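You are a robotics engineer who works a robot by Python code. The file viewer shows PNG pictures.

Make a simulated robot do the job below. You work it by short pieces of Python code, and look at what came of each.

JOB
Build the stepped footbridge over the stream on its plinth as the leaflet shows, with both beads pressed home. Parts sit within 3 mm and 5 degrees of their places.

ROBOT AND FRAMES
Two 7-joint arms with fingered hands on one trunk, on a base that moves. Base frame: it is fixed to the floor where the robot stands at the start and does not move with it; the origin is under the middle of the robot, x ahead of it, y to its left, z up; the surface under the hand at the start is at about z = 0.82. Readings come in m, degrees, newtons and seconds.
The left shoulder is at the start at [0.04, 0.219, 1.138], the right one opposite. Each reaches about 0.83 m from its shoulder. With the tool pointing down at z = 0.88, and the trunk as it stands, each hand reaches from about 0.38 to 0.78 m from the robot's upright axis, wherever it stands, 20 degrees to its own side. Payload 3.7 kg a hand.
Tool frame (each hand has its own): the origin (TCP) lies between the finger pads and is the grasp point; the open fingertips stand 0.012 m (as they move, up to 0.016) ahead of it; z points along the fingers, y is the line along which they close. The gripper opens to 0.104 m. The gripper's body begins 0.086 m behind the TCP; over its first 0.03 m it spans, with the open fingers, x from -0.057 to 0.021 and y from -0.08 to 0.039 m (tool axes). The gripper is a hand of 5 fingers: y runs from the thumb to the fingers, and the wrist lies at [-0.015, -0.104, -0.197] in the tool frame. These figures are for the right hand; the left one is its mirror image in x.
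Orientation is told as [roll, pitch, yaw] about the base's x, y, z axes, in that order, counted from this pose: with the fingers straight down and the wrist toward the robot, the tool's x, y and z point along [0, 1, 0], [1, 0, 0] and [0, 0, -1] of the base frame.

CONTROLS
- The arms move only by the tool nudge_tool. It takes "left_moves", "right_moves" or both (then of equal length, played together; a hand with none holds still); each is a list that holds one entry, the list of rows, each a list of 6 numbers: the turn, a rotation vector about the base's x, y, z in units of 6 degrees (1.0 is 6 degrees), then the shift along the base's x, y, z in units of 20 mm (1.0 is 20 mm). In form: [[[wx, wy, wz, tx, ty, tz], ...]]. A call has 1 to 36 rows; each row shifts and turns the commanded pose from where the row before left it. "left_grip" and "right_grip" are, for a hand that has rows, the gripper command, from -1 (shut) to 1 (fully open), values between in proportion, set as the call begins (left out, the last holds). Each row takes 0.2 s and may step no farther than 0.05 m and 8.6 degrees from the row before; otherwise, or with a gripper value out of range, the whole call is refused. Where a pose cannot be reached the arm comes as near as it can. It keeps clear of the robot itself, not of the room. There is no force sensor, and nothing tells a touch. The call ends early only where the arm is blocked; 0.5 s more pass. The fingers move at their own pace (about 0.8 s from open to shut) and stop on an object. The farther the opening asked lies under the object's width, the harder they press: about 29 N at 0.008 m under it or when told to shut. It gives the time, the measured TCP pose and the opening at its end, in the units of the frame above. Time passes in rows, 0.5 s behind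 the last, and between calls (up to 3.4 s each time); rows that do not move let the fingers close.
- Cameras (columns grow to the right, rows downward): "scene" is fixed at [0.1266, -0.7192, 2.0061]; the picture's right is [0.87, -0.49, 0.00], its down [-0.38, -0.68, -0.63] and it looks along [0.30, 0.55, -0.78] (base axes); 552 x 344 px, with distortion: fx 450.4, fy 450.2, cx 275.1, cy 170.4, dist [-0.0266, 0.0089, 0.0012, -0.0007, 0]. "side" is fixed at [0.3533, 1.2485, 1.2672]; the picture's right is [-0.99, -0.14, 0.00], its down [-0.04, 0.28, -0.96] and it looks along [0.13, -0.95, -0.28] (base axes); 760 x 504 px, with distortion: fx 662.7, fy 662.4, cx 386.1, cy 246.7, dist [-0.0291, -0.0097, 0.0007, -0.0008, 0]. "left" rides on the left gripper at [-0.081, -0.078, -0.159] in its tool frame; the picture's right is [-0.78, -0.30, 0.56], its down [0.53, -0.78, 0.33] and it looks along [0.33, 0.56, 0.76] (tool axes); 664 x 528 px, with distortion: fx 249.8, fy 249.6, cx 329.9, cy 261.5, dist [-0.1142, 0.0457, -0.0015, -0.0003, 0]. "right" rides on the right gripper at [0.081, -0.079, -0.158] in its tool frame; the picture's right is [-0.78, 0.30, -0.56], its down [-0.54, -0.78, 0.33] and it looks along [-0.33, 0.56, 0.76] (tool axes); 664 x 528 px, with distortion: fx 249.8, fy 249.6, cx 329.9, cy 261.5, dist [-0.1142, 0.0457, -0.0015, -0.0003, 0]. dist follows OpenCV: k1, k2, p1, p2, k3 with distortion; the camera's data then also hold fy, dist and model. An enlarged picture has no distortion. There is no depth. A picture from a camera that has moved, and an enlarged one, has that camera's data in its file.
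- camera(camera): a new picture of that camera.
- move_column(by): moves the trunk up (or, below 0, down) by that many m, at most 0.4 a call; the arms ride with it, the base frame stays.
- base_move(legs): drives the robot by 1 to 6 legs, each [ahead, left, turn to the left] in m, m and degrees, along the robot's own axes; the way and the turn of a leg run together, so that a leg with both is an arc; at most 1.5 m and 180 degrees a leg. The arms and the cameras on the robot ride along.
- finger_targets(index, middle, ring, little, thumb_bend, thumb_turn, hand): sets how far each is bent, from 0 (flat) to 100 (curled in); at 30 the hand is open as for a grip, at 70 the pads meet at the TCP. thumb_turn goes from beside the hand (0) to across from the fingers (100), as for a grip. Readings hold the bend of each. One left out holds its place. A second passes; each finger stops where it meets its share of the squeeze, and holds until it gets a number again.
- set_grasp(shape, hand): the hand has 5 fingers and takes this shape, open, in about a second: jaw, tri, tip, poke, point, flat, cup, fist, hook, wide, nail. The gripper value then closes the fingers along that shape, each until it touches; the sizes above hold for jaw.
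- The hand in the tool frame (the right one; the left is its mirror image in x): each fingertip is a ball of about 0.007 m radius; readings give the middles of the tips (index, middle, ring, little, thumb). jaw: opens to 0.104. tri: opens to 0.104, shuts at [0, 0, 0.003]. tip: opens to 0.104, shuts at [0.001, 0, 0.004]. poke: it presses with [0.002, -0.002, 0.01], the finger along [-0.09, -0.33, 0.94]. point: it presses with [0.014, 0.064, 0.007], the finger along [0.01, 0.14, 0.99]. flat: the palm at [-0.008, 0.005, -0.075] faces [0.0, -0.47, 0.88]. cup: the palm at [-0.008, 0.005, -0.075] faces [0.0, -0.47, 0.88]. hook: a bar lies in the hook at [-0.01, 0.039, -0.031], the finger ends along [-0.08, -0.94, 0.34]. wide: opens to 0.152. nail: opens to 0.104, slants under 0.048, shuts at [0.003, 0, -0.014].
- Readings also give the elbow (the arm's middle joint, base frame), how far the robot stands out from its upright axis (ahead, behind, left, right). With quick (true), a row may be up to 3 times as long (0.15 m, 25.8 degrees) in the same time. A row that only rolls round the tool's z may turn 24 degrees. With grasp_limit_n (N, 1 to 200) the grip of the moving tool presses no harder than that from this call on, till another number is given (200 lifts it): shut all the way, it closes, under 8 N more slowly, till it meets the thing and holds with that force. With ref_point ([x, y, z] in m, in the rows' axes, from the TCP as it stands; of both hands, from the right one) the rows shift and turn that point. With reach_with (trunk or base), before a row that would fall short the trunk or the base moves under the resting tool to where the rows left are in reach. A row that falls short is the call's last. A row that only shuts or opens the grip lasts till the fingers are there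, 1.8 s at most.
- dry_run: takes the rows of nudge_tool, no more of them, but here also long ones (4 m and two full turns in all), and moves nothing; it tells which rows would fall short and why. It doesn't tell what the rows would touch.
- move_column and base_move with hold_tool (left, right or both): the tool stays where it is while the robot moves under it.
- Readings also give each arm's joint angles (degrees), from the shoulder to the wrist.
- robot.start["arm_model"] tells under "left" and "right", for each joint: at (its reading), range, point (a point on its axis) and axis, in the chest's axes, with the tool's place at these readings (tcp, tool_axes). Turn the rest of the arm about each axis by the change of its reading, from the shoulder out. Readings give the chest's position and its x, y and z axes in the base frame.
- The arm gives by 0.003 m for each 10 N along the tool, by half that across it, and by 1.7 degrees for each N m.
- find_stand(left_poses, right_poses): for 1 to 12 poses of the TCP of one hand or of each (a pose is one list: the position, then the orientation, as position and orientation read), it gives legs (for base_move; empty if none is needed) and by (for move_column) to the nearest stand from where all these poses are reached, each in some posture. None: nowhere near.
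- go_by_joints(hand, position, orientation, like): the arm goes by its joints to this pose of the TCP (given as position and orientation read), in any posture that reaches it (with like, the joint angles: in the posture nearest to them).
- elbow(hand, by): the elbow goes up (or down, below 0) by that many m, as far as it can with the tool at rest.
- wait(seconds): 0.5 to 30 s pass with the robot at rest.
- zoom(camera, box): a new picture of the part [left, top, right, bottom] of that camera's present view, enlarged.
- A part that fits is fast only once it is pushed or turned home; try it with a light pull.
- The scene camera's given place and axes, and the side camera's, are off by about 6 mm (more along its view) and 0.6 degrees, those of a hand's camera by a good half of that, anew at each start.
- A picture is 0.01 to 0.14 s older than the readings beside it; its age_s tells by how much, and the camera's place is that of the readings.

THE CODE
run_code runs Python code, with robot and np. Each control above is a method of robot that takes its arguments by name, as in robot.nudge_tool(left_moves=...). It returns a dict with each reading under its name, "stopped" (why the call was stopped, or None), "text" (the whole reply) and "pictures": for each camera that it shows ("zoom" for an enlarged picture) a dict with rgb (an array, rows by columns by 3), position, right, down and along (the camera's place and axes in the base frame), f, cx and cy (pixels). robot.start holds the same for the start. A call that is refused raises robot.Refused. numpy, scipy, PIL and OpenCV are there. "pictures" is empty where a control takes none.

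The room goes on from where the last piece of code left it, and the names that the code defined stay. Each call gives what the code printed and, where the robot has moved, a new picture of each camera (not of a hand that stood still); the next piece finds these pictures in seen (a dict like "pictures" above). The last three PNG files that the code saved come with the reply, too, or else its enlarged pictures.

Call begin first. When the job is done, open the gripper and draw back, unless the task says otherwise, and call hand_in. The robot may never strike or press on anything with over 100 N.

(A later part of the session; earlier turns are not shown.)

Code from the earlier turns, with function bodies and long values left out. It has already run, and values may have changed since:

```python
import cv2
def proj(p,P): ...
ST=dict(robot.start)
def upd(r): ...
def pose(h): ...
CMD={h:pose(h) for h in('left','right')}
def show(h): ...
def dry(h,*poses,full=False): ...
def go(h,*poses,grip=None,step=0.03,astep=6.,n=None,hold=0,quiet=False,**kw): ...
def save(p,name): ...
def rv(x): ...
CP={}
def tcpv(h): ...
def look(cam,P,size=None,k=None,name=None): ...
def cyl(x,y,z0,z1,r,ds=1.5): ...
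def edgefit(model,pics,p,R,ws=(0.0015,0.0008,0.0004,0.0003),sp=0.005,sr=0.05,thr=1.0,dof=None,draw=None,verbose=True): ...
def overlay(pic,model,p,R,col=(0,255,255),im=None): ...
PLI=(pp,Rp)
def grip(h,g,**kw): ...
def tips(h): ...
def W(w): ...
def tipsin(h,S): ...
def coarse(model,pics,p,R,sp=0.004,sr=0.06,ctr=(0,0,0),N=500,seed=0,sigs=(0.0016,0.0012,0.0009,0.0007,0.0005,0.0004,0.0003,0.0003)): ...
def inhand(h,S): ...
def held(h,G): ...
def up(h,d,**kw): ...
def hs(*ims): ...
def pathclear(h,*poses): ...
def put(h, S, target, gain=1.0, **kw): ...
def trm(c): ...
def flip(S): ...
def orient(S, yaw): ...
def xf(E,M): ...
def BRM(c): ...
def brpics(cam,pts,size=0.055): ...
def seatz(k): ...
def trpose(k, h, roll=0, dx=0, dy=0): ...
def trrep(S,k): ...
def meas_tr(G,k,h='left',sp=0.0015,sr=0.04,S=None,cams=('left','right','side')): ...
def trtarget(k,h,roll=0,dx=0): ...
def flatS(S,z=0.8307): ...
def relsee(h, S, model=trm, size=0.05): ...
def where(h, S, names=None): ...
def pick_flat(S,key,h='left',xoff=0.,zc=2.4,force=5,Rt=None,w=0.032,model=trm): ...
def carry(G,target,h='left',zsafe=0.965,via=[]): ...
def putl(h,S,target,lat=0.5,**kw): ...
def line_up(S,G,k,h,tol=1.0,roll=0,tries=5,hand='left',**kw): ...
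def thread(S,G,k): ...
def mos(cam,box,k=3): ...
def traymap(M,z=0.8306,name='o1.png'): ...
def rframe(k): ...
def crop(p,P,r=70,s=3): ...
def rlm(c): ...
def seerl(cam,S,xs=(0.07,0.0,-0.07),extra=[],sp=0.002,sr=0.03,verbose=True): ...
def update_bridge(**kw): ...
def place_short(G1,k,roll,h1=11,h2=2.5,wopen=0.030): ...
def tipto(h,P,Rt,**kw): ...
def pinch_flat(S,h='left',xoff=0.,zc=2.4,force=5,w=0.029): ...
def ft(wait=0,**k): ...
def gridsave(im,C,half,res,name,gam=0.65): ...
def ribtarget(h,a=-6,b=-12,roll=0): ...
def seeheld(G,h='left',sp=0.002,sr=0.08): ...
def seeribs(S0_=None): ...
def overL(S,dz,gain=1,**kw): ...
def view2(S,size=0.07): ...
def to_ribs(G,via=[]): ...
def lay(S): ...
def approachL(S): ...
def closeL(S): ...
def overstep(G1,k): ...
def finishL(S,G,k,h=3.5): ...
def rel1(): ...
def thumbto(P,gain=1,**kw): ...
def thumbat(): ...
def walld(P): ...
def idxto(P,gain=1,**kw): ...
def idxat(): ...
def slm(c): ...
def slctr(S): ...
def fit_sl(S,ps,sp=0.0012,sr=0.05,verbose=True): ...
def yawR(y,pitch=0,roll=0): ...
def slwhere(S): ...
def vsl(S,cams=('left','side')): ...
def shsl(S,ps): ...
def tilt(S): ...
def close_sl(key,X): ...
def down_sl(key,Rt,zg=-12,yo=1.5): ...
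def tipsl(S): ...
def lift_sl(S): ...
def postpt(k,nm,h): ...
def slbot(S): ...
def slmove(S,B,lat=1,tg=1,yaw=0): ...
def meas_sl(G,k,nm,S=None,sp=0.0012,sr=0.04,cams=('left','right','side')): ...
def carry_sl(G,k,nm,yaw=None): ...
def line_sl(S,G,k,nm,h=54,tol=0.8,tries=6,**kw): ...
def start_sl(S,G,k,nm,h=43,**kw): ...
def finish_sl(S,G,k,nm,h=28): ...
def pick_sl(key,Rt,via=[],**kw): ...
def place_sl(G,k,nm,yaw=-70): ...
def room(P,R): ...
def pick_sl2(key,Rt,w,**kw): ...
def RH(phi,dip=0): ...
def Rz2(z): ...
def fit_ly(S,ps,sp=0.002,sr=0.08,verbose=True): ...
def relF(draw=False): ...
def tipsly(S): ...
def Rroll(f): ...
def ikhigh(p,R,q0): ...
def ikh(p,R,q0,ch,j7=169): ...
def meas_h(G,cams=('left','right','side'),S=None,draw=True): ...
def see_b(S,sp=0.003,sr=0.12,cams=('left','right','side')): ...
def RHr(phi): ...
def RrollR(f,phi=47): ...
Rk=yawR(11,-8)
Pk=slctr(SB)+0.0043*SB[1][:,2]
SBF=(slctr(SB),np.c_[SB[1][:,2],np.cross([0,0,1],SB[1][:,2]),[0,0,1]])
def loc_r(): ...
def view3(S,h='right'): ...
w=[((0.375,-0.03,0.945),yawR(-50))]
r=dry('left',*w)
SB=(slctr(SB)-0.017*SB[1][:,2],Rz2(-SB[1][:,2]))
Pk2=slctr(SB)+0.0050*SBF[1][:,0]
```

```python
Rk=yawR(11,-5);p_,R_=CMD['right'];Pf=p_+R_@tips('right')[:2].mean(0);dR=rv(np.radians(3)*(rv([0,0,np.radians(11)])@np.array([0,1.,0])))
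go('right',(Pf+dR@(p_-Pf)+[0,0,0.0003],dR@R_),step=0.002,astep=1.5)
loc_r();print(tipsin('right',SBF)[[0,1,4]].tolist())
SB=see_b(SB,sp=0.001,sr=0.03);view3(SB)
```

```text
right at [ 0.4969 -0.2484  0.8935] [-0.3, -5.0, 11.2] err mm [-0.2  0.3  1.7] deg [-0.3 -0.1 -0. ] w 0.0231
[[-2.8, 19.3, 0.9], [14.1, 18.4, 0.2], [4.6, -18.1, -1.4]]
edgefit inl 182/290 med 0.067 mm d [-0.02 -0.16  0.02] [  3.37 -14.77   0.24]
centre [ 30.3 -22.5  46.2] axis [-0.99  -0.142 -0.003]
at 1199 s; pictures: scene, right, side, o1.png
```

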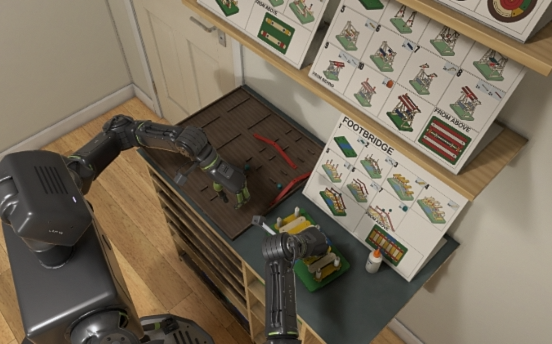

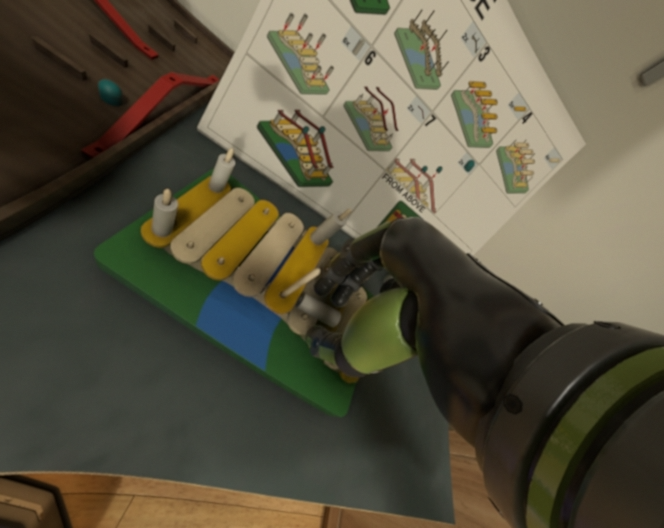

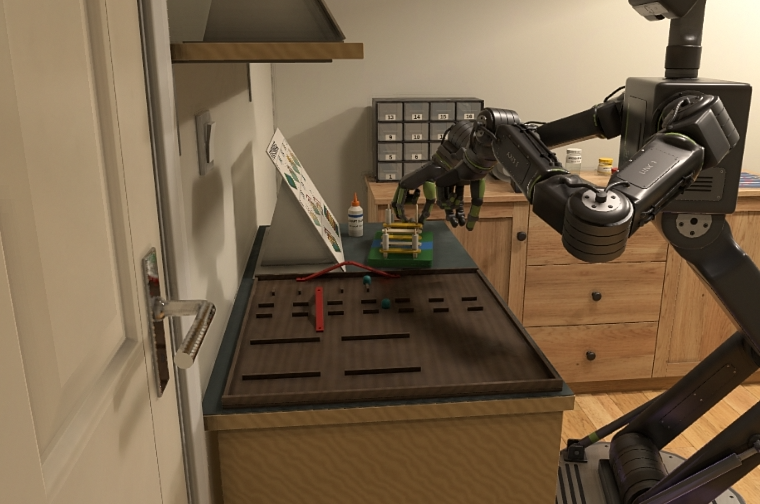

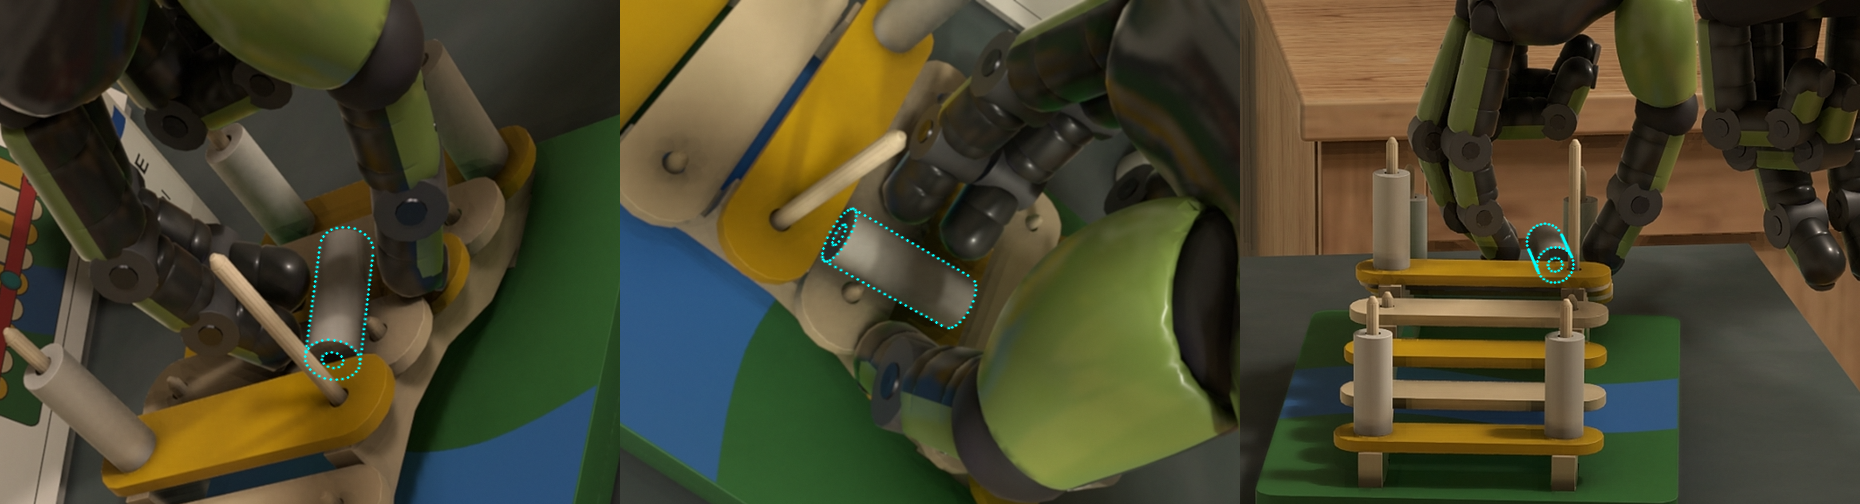

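```python
up('right',0.0007,quiet=True)
def tipslyh(S,h='right'):
    p,R=tcpv(h);a=(p+tips(h)[[0,1,4]]@R.T-slctr(S));z=a@S[1][:,2];r=a-np.outer(z,S[1][:,2]);return (np.c_[z,r@R[:,1],r@R[:,2]]*1000).round(1).tolist()
S=SB
for w_ in (0.017,0.0125,0.008):
    grip('right',W(w_),grasp_limit_n=5);upd(robot.wait(seconds=0.8));S=see_b(S,sp=0.001,sr=0.03)
    print(w_,ST['right_gripper_width'],tipslyh(S))
view3(S)
```

```text
edgefit inl 153/289 med 0.067 mm d [ 0.06 -0.03 -0.08] [ 0.31 -0.01 -0.05]
centre [ 30.2 -22.9  45.7] axis [-0.997 -0.082  0.   ]
0.017 0.017 [[4.9, 16.3, -0.2], [-13.5, 17.4, -0.8], [-5.3, -15.6, -0.9]]
edgefit inl 132/290 med 0.082 mm d [ 0.28 -0.24 -0.35] [-1.3  11.34  1.73]
centre [ 30.  -22.8  46. ] axis [-0.989 -0.145  0.008]
0.0125 0.0134 [[3.3, 13.4, 0.4], [-14.3, 13.1, -1.0], [-5.4, -10.9, -1.3]]
edgefit inl 132/289 med 0.091 mm d [-0.03 -0.03  0.13] [-2.25 15.92  1.28]
centre [ 29.9 -22.9  46.2] axis [-0.991 -0.132  0.005]
0.008 0.0121 [[2.5, 12.2, -0.4], [-14.3, 13.0, -0.8], [-6.0, -11.8, -0.8]]
at 1205 s; pictures: scene, right, side, o1.png
```

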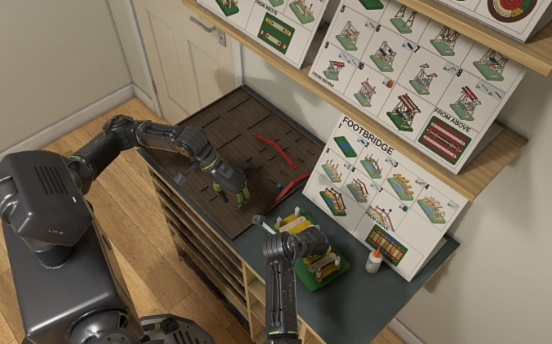

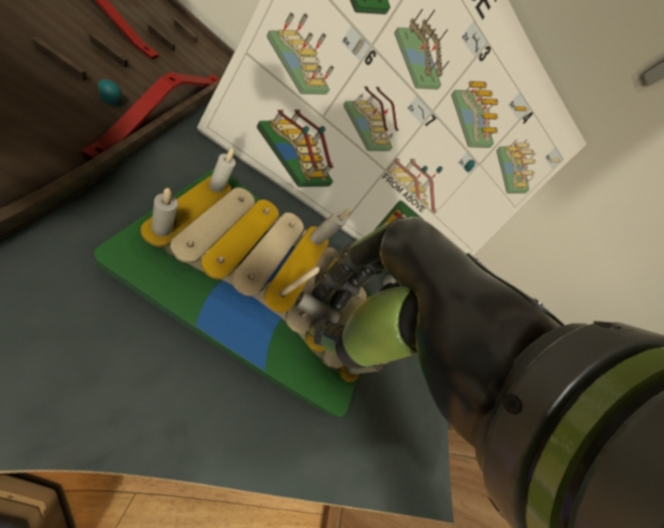

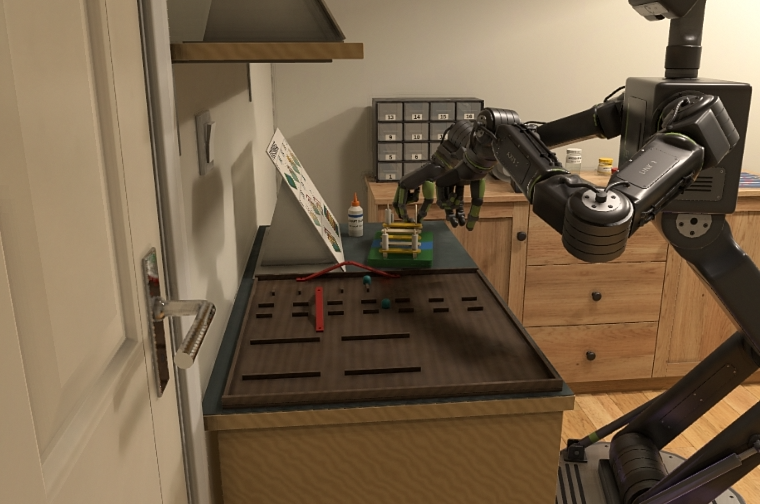

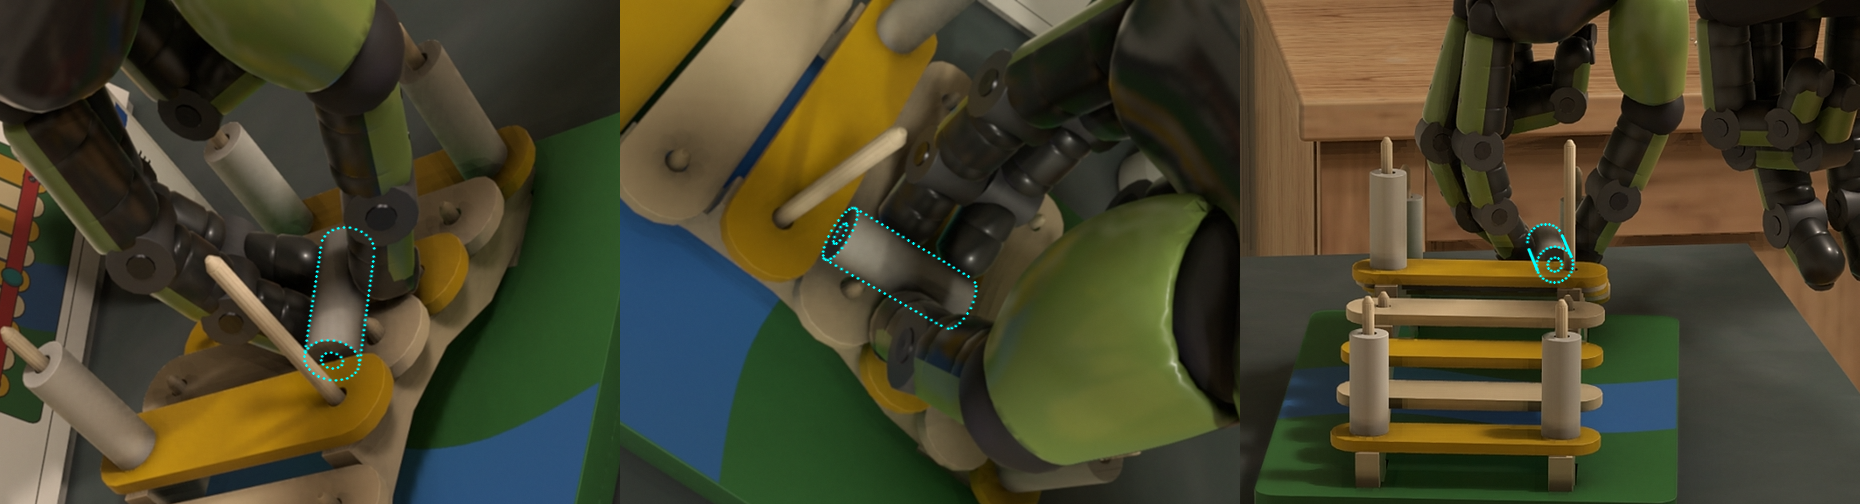

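```python
GR=inhand('right',S)
up('right',0.018,step=0.004,quiet=True);upd(robot.wait(seconds=2))
S=see_b(held('right',GR),sp=0.0012,sr=0.04);print(ST['right_gripper_width'],tipslyh(S));GR=inhand('right',S);view3(S)
```

```text
edgefit inl 106/288 med 0.156 mm d [ 0.26 -0.11 -0.14] [-0.34  0.05  0.09]
centre [ 29.7 -23.4  63.9] axis [-0.993 -0.113 -0.013]
0.0121 [[4.5, 12.4, 0.5], [-13.9, 13.3, -0.4], [-6.2, -11.7, -0.6]]
at 1208 s; pictures: scene, right, side, o1.png
```

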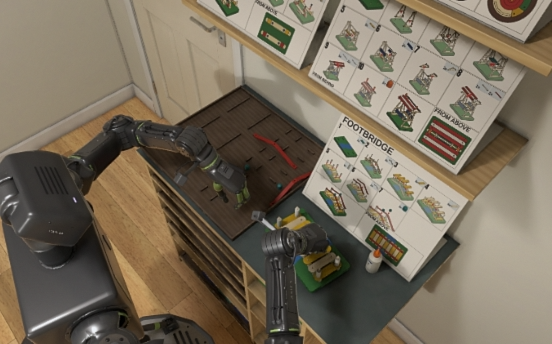

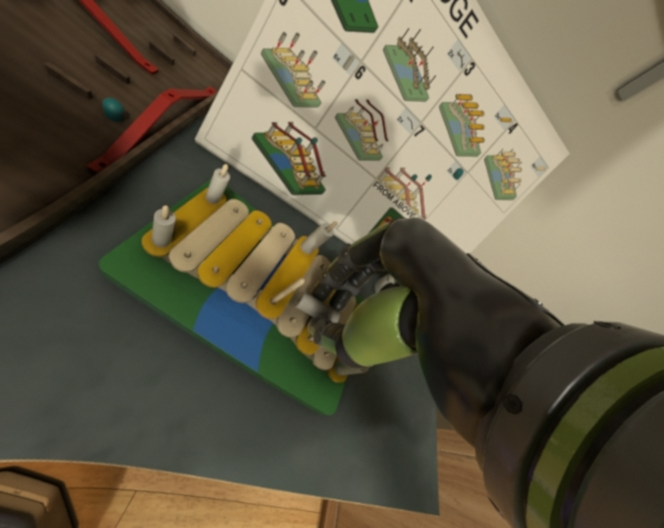

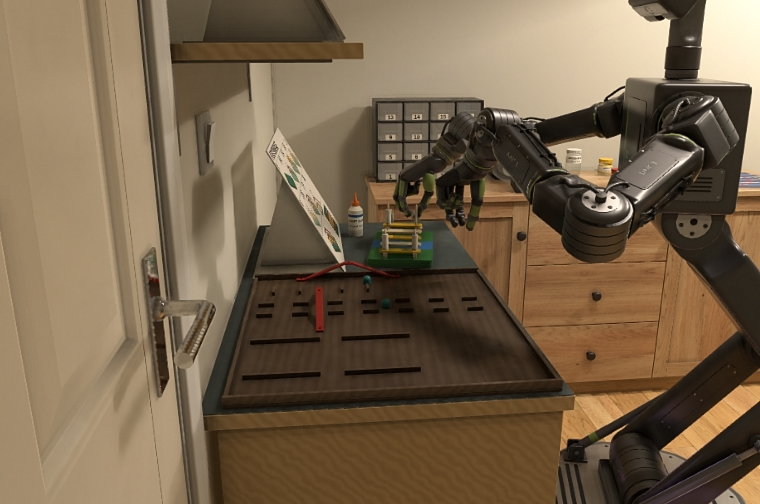

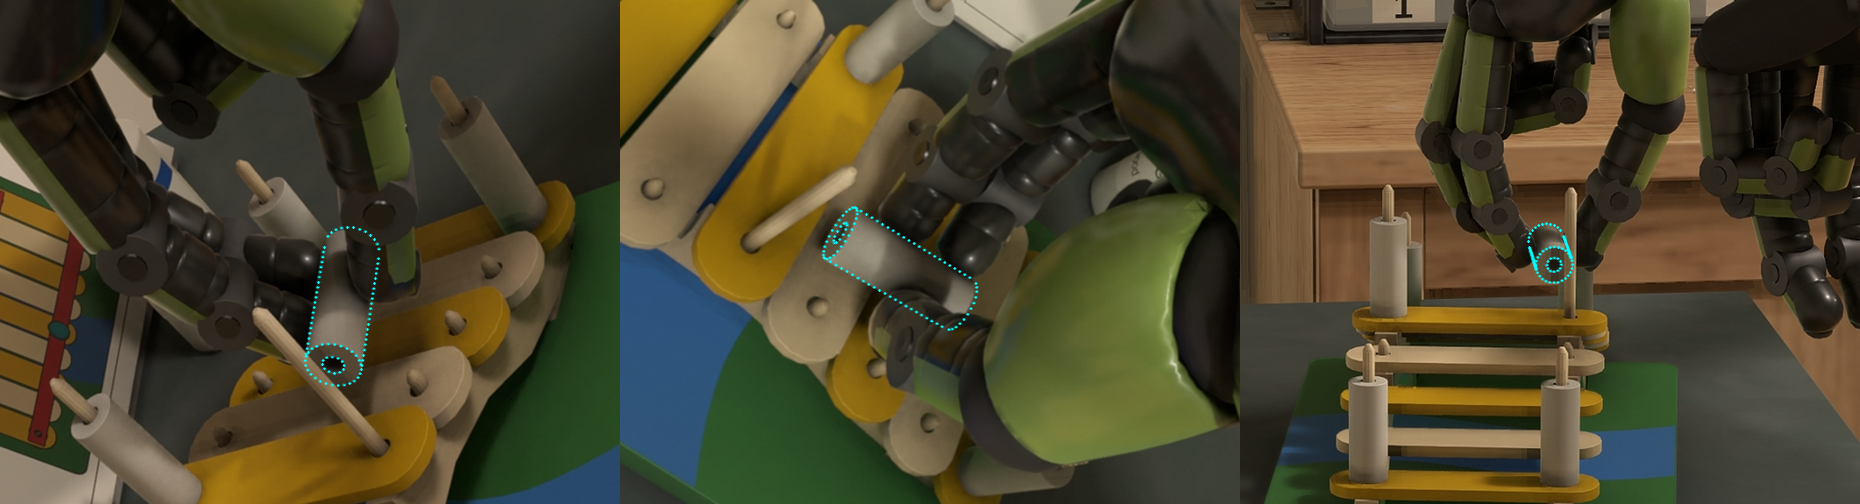

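```python
CMD['right']=pose('right');c=CMD['right'][0]
w=[(c+[0,0,0.075],CMD['right'][1]),((0.505,-0.27,1.0),rv([0,0,np.radians(30)])@RrollR(0.15,52)),((0.505,-0.26,1.012),rv([0,0,np.radians(10)])@RrollR(0.55,52)),((0.495,-0.235,1.015),RrollR(1,52))]
pathclear('right',*w);r=dry('right',*w,(postpt(5,'N',130),RHr(52)),(postpt(5,'N',45),RHr(52)))
if 'every row' in r['text']:
    go('right',*w,step=0.012,astep=3);show('right')
    CP.clear();S=held('right',GR);ps=vsl(S,('left','right','side'));S=fit_sl(S,ps[1:2],sp=0.0012,sr=0.04);shsl(S,ps);print(tilt(S),tipslyh(S),ST['right_gripper_width']);GR=inhand('right',S)
```

```text
right clear shelf 0.207 leaflet 0.166 lowest z 0.897
every row is in reach
right fingertips at the last pose, as now bent (base frame): [[0.499, -0.22, 0.94], [0.499, -0.222, 0.922], [0.444, -0.26, 0.906], [0.44, -0.264, 0.895], [0.479, -0.206, 0.931]]
right at [ 0.4975 -0.2341  1.014 ] [90.0, -0.2, -38.3] err mm [ 2.5  0.9 -1. ] deg [-0.1 -0.2 -0.3] w 0.011
right pos [ 0.4975 -0.2341  1.014 ] ori [90.0, -0.2, -38.3] w 0.011 elbow [0.0971, -0.514, 0.8828] J [21.1, 28.6, -32.9, 118.7, -14.8, -40.2, 136.6]
edgefit inl 78/96 med 0.035 mm d [-0.67 -0.4   0.27] [-0.17 -2.03  0.  ]
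[-2.3 -0. ] [[4.5, 11.6, -1.6], [-13.6, 12.3, -3.1], [-5.1, -12.9, -3.1]] 0.011
at 1218 s; pictures: scene, right, side, o1.png
```

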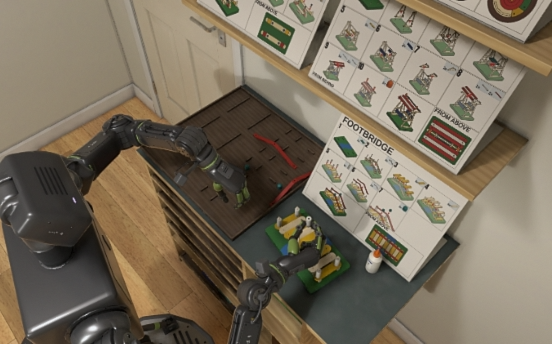

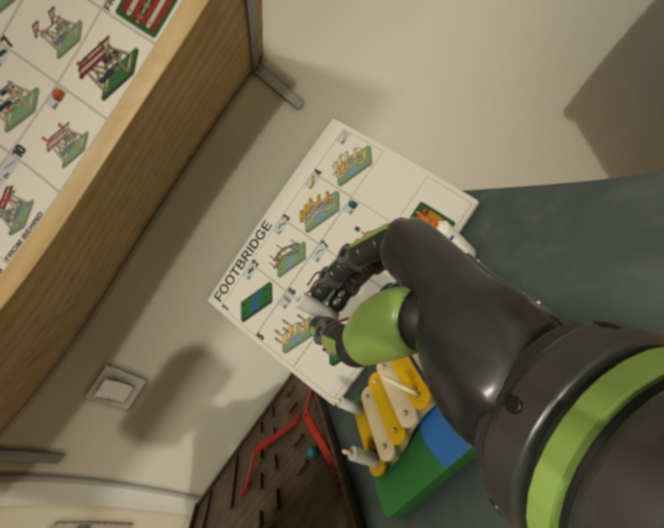

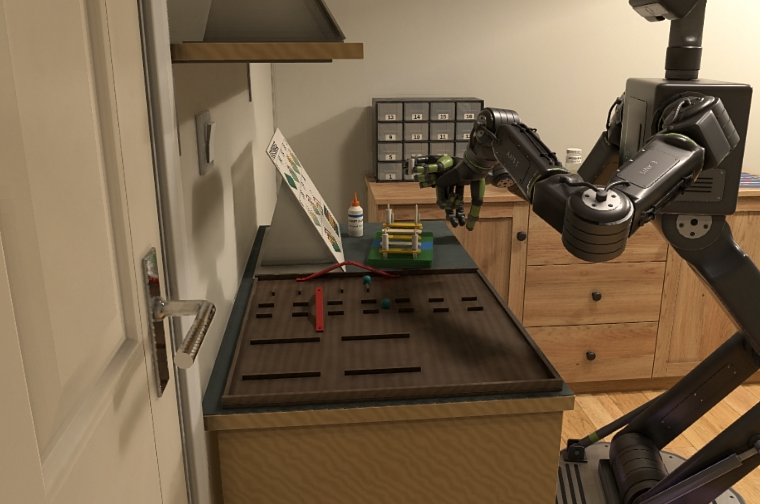

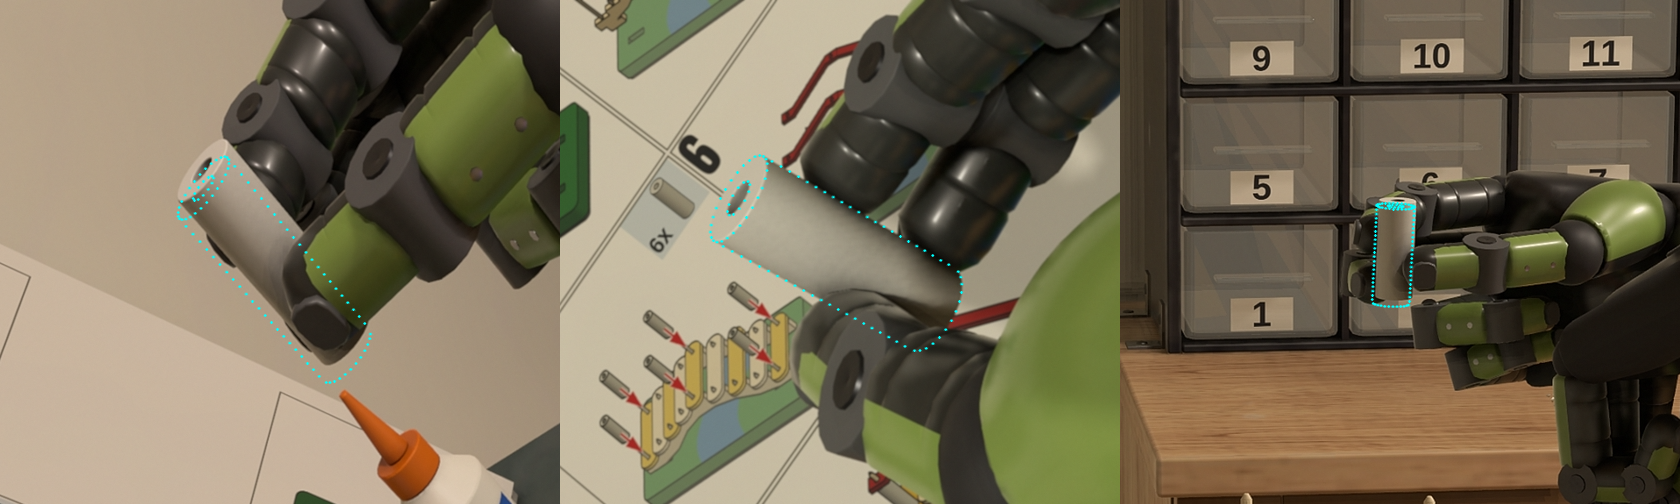

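```python
PSM=np.vstack([cyl(0,0,-44,-3.6,2.0,1.2)]+[cyl(0,0,z,z+0.1,r,1) for z,r in((-2.6,1.65),(-1.6,1.25))])
def cams_b(cams=('left','right')):
    for c_ in cams: brpics(c_,[(-60,-10,25),(10,-30,20),(-90,-20,10)] if c_=='right' else [(-40,-20,25),(40,-30,20)])
def fit_post(P,cams=('left','right','side'),lo=-44,draw=False):
    ps=[look(c_,P-[0,0,0.015],k=6.5) if c_=='side' else look(c_,P-[0,0,0.015],0.036) for c_ in cams]
    M=PSM[PSM[:,2]>=lo/1000];S=coarse(M,ps,P,np.eye(3),sp=0.001,sr=0.015,N=200,sigs=(0.0008,0.0005,0.0003))
    S=edgefit(M,ps,np.r_[S[0][:2],P[2]],S[1],ws=(0.0006,0.0004,0.0003),dof=(1,1,0,1,1,0),sr=0.02)
    if draw: save(hs(*[overlay(q,M,*S)[:504,(q['rgb'].shape[1]-560)//2:][:,:560] for q in ps]),'o2.png')
    print('post tip vs model',(PLI[1].T@(S[0]-P)*1000).round(2),'tilt',tilt(S));return S
def meas_r(G,tip,S=None,sp=0.0012,sr=0.03):
    S=S or held('right',G);cams_b()
    ps=[look(c_,slbot(S),k=6.5) if c_=='side' else look(c_,slctr(S)-[0,0,0.006],0.036) for c_ in('left','right','side')]
    S=fit_sl(S,ps,sp=sp,sr=sr);b=slbot(S);o=PLI[1].T@(b-tip)*1000
    print('bottom vs tip',o.round(2),'tilt',tilt(S),tipslyh(S),ST['right_gripper_width']);ims=[]
    for q in ps:
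        im=overlay(q,slm,*S);u=proj(q,tip);cv2.circle(im,(int(u[0]),int(u[1])),2,(255,0,255),-1);ims.append(im[:504,(im.shape[1]-560)//2:][:,:560])
    save(hs(*ims),'o1.png');return S,inhand('right',S),o
tip0=postpt(5,'N',50.5)
put('right',S,slmove(S,tip0+[0,0,0.055]),step=0.008,astep=2,quiet=True)
cams_b();PT=fit_post(tip0,draw=True)
S=held('right',GR);put('right',S,slmove(S,PT[0]+[0,0,0.020]),step=0.008,astep=2,quiet=True)
S,GR,o=meas_r(GR,PT[0],sp=0.002);show('right')
```

```text
edgefit inl 142/216 med 0.057 mm d [0.04 0.22 0.  ] [-0.4   0.02  0.  ]
post tip vs model [-0.42  0.31 -0.  ] tilt [0.3 0. ]
edgefit inl 144/289 med 0.091 mm d [-0.02  0.18  0.15] [-0.87 -0.4   0.  ]
bottom vs tip [ 0.34 -4.12 21.69] tilt [ 1.2 -0. ] [[3.3, 12.6, 0.2], [-14.8, 13.6, -1.1], [-5.2, -11.8, -0.7]] 0.0109
right pos [ 0.4787 -0.2184  0.9686] ori [88.7, 1.3, -38.3] w 0.0109 elbow [0.0688, -0.4957, 0.8651] J [14.8, 25.5, -34.1, 117.9, -22.0, -38.2, 138.5]
at 1221 s; pictures: scene, right, side, o2.png, o1.png
```

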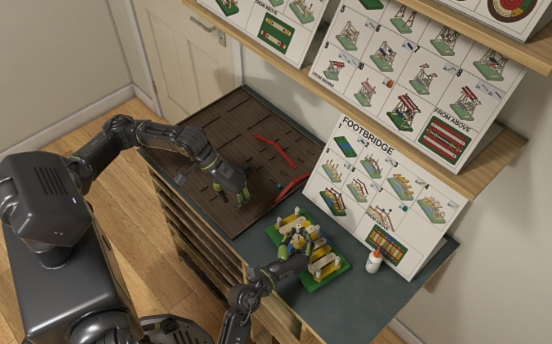

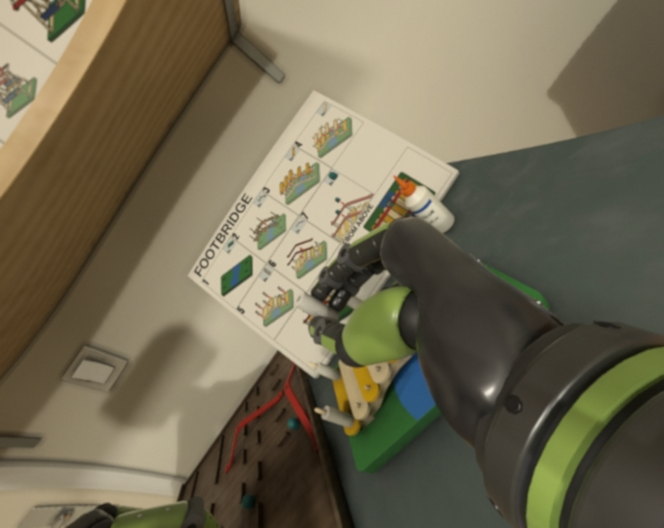

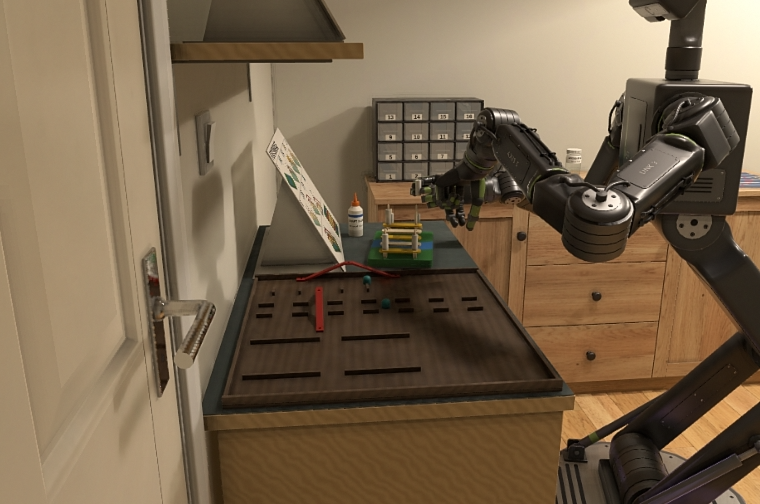

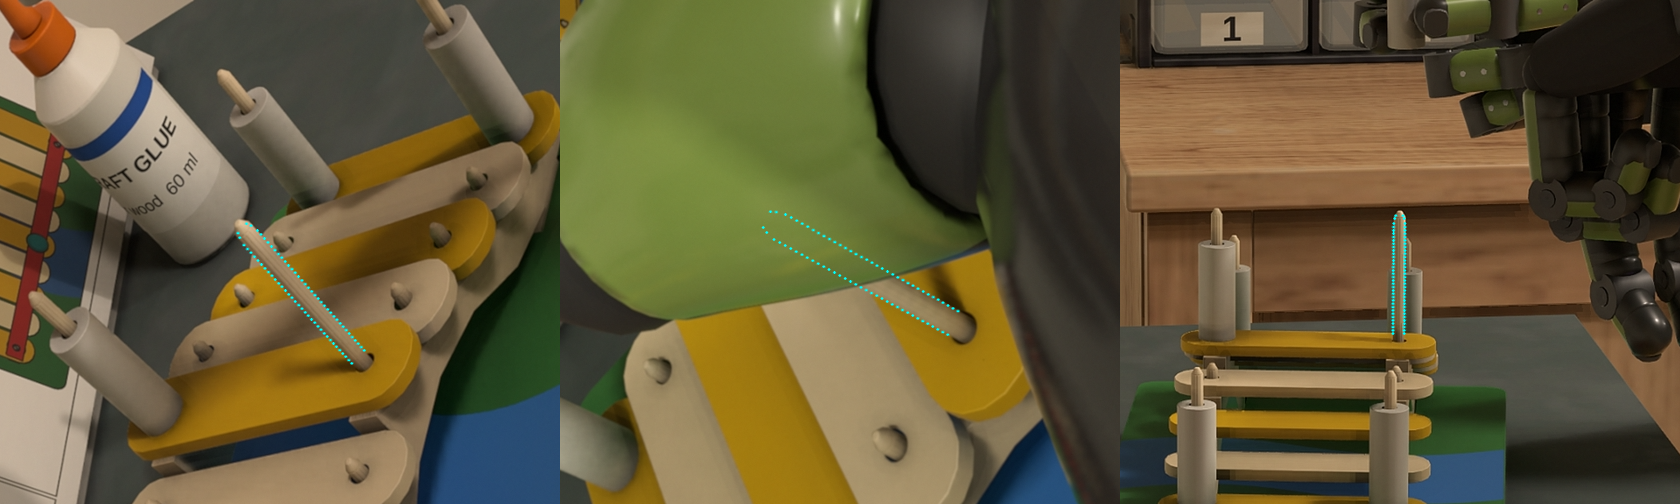

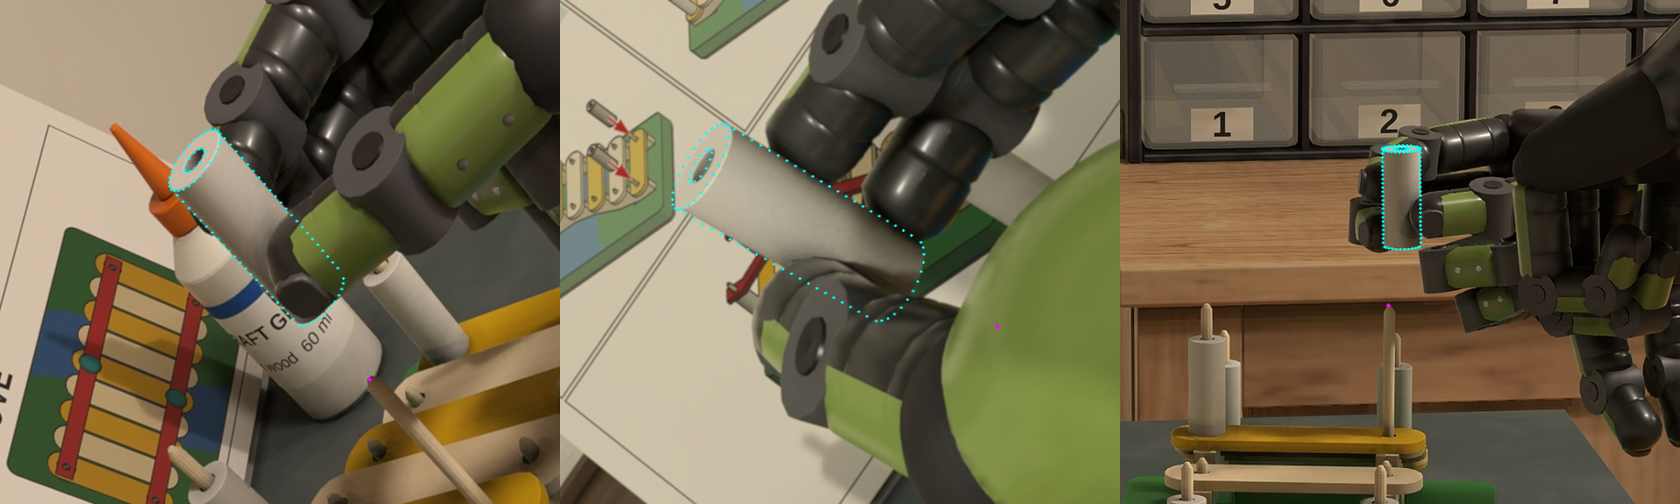

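```python
tip=PT[0]
put('right',S,slmove(S,tip+[0,0,0.008],lat=0.8,tg=0.6),step=0.004,astep=2,quiet=True);S,GR,o=meas_r(GR,tip)
for i in range(6):
    put('right',S,slmove(S,tip+[0,0,0.003],lat=0.55,tg=0.3),step=0.002,astep=2,quiet=True);S,GR,o=meas_r(GR,tip)
    if np.hypot(*o[:2])<0.55 and o[2]<4: break
```

```text
edgefit inl 158/290 med 0.093 mm d [ 0.08 -0.06 -0.09] [-0.33 -0.72  0.  ]
bottom vs tip [-0.58  0.09  8.33] tilt [ 0.  -0.8] [[3.8, 12.4, 0.1], [-14.3, 13.3, -1.5], [-4.7, -12.1, -0.9]] 0.0109
edgefit inl 137/290 med 0.139 mm d [ 0.15  0.04 -0.15] [-0.41 -0.27  0.  ]
bottom vs tip [-0.48  0.18  2.08] tilt [ 0.1 -0.9] [[3.8, 12.3, 0.2], [-14.2, 13.4, -1.4], [-4.7, -12.0, -0.9]] 0.0109
at 1223 s; pictures: scene, right, side, o1.png
```

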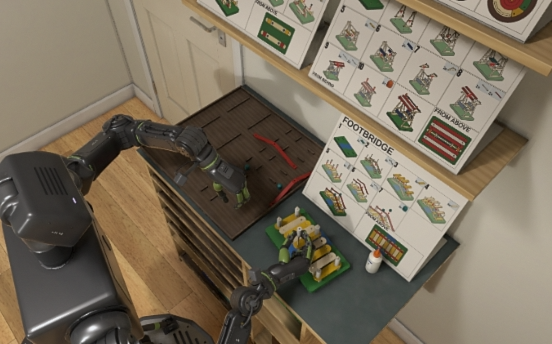

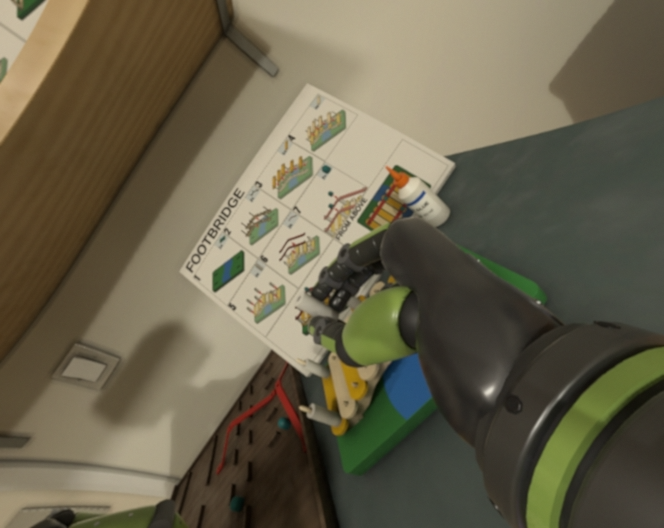

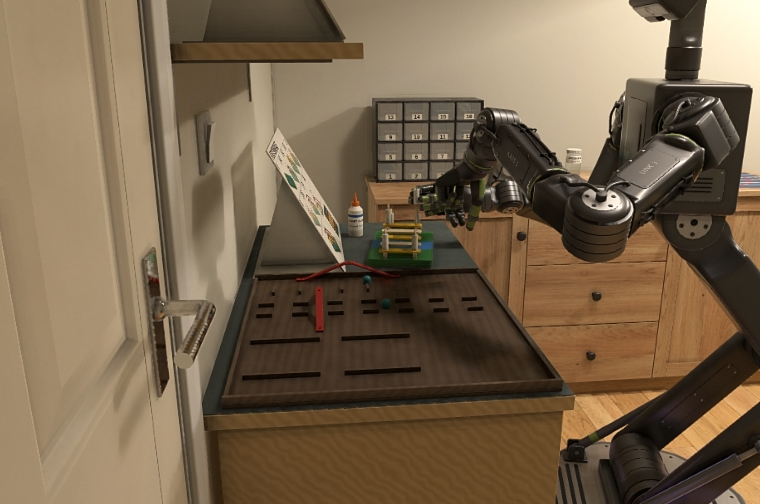

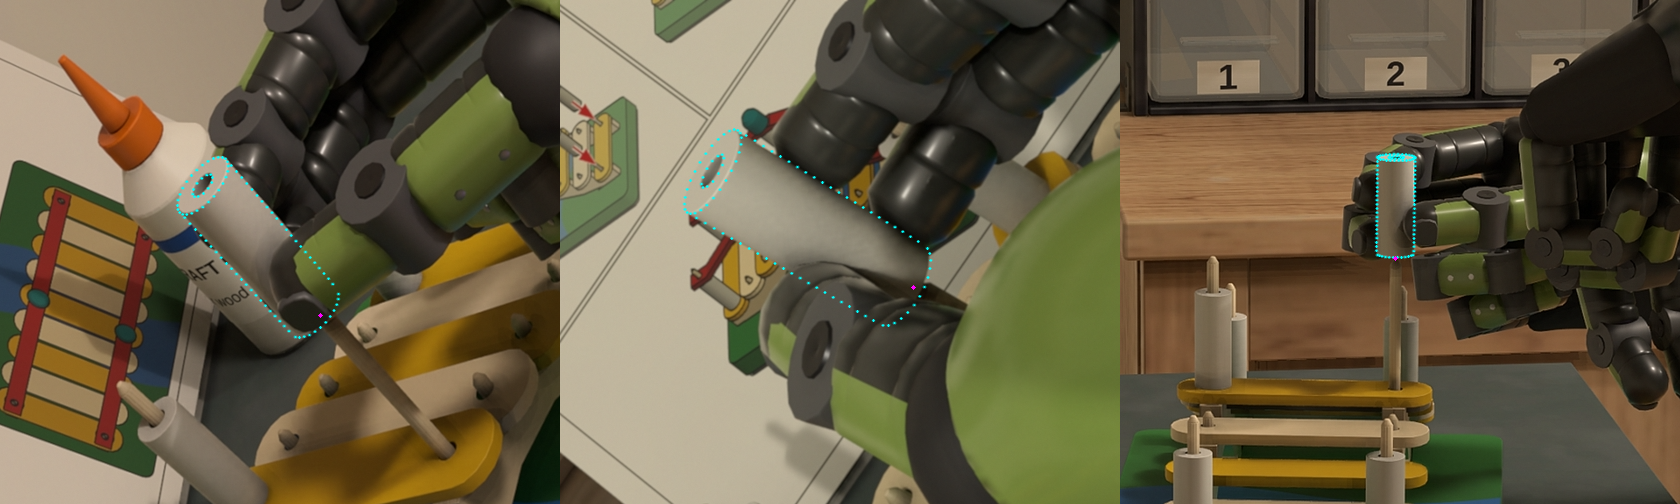

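```python
for hh in (-1.2,-4.2,-7.5,-11):
    put('right',S,slmove(S,tip+[0,0,hh/1000],lat=0.5,tg=0),step=0.0015,astep=2,quiet=True)
    S,G2,o=meas_r(GR,tip,sp=0.0008,sr=0.02);sh=(G2[:3,3]-GR[:3,3])*1000;GR=G2
    if np.abs(sh).max()>1.3 or np.hypot(*o[:2])>1.3: print('shift',sh);break
```

```text
edgefit inl 132/289 med 0.100 mm d [ 0.17 -0.01  0.05] [ 0.15 -0.11  0.  ]
bottom vs tip [-0.57  0.12 -1.  ] tilt [ 0.2 -1.3] [[3.4, 12.3, 0.3], [-14.7, 13.4, -1.3], [-5.3, -12.0, -0.7]] 0.0109
edgefit inl 163/289 med 0.091 mm d [ 0.   -0.    0.04] [ 0.05 -0.67  0.  ]
bottom vs tip [ 0.48  0.21 -5.17] tilt [-1.1 -2.4] [[3.4, 12.1, 0.7], [-13.8, 12.2, 0.0], [-5.6, -10.2, -1.7]] 0.0096
edgefit inl 154/289 med 0.097 mm d [0.01 0.07 0.07] [-0.39 -0.19  0.  ]
bottom vs tip [ 0.06  0.82 -6.17] tilt [ 0.  -1.8] [[3.6, 12.1, 0.5], [-14.1, 12.2, -1.9], [-5.4, -9.5, -2.1]] 0.0099
edgefit inl 117/289 med 0.147 mm d [ 0.06  0.05 -0.19] [-0.64 -0.91  0.  ]
bottom vs tip [ 0.78 -0.42 -9.5 ] tilt [-0.9 -1.2] [[4.0, 12.0, 0.4], [-13.7, 11.7, -2.2], [-4.5, -10.0, -2.5]] 0.01
at 1226 s; pictures: scene, right, side, o1.png
```

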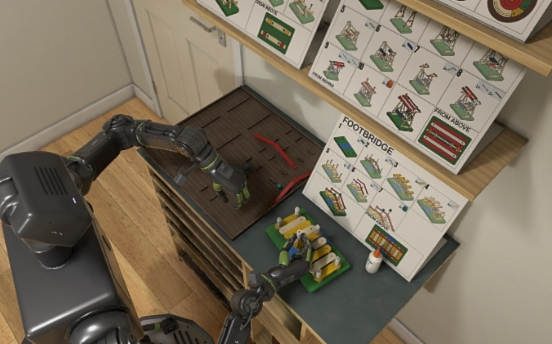

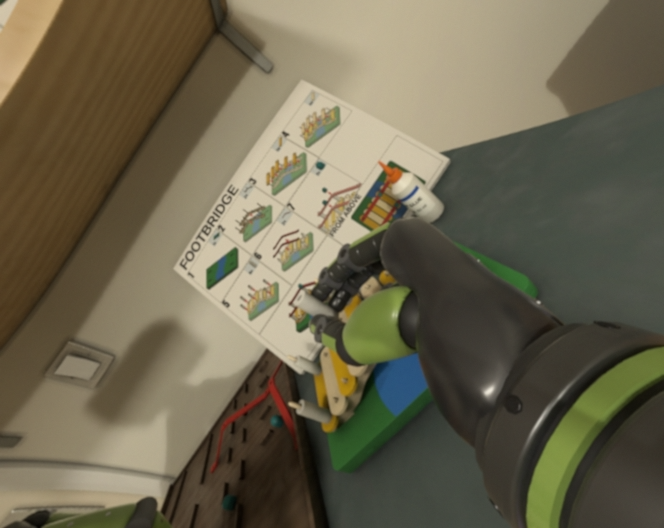

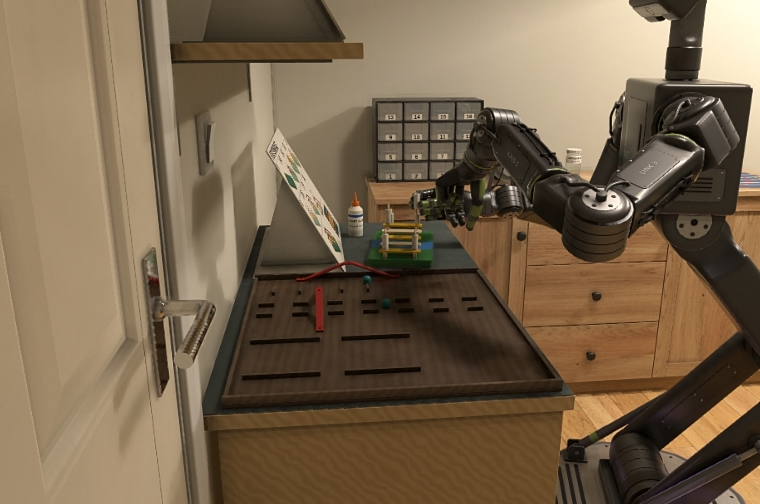

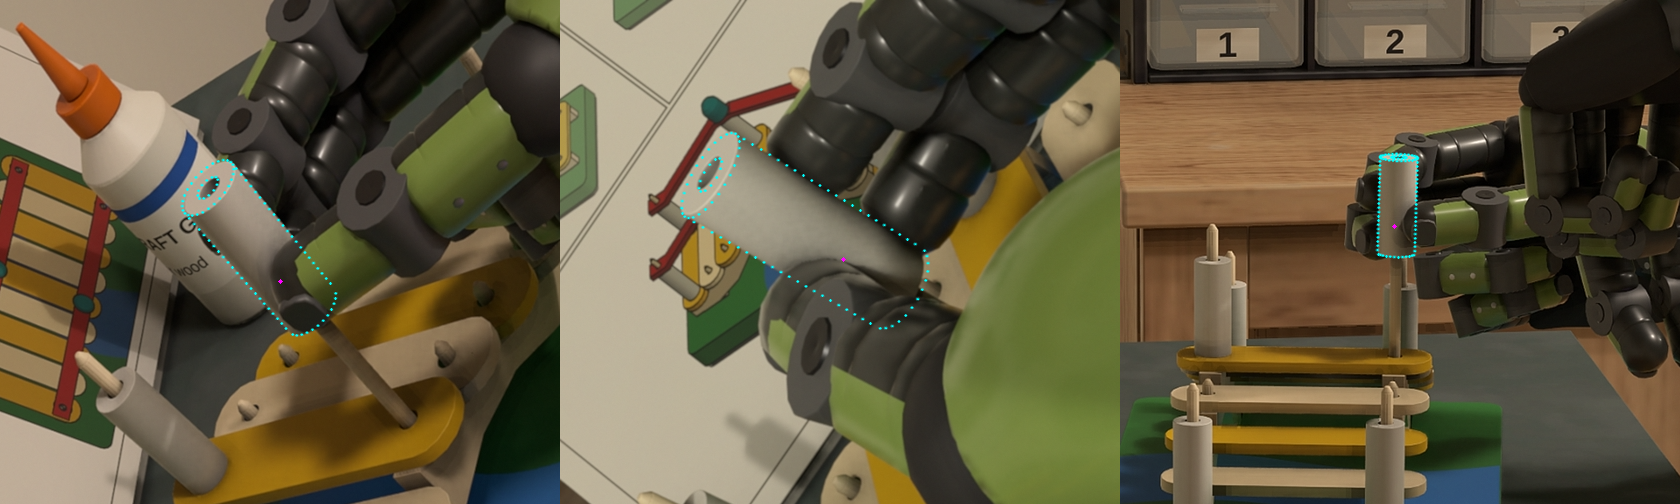

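```python
put('right',S,slmove(S,tip+[0,0,-0.014],lat=0.5,tg=0),step=0.002,astep=2,quiet=True)
grip('right',W(0.026));upd(robot.wait(seconds=0.5))
S,_,o=meas_r(None,tip,S=(postpt(5,'N',38),np.eye(3)),sp=0.0007,sr=0.02)
```

```text
edgefit inl 158/289 med 0.082 mm d [ 0.07  0.06 -0.04] [-0.24  0.09  0.  ]
bottom vs tip [  0.71  -0.51 -46.34] tilt [-0.   0.7] [[33.6, 19.9, 1.4], [16.9, 19.5, 1.1], [25.3, -19.7, -1.5]] 0.0273
at 1229 s; pictures: scene, right, side, o1.png
```

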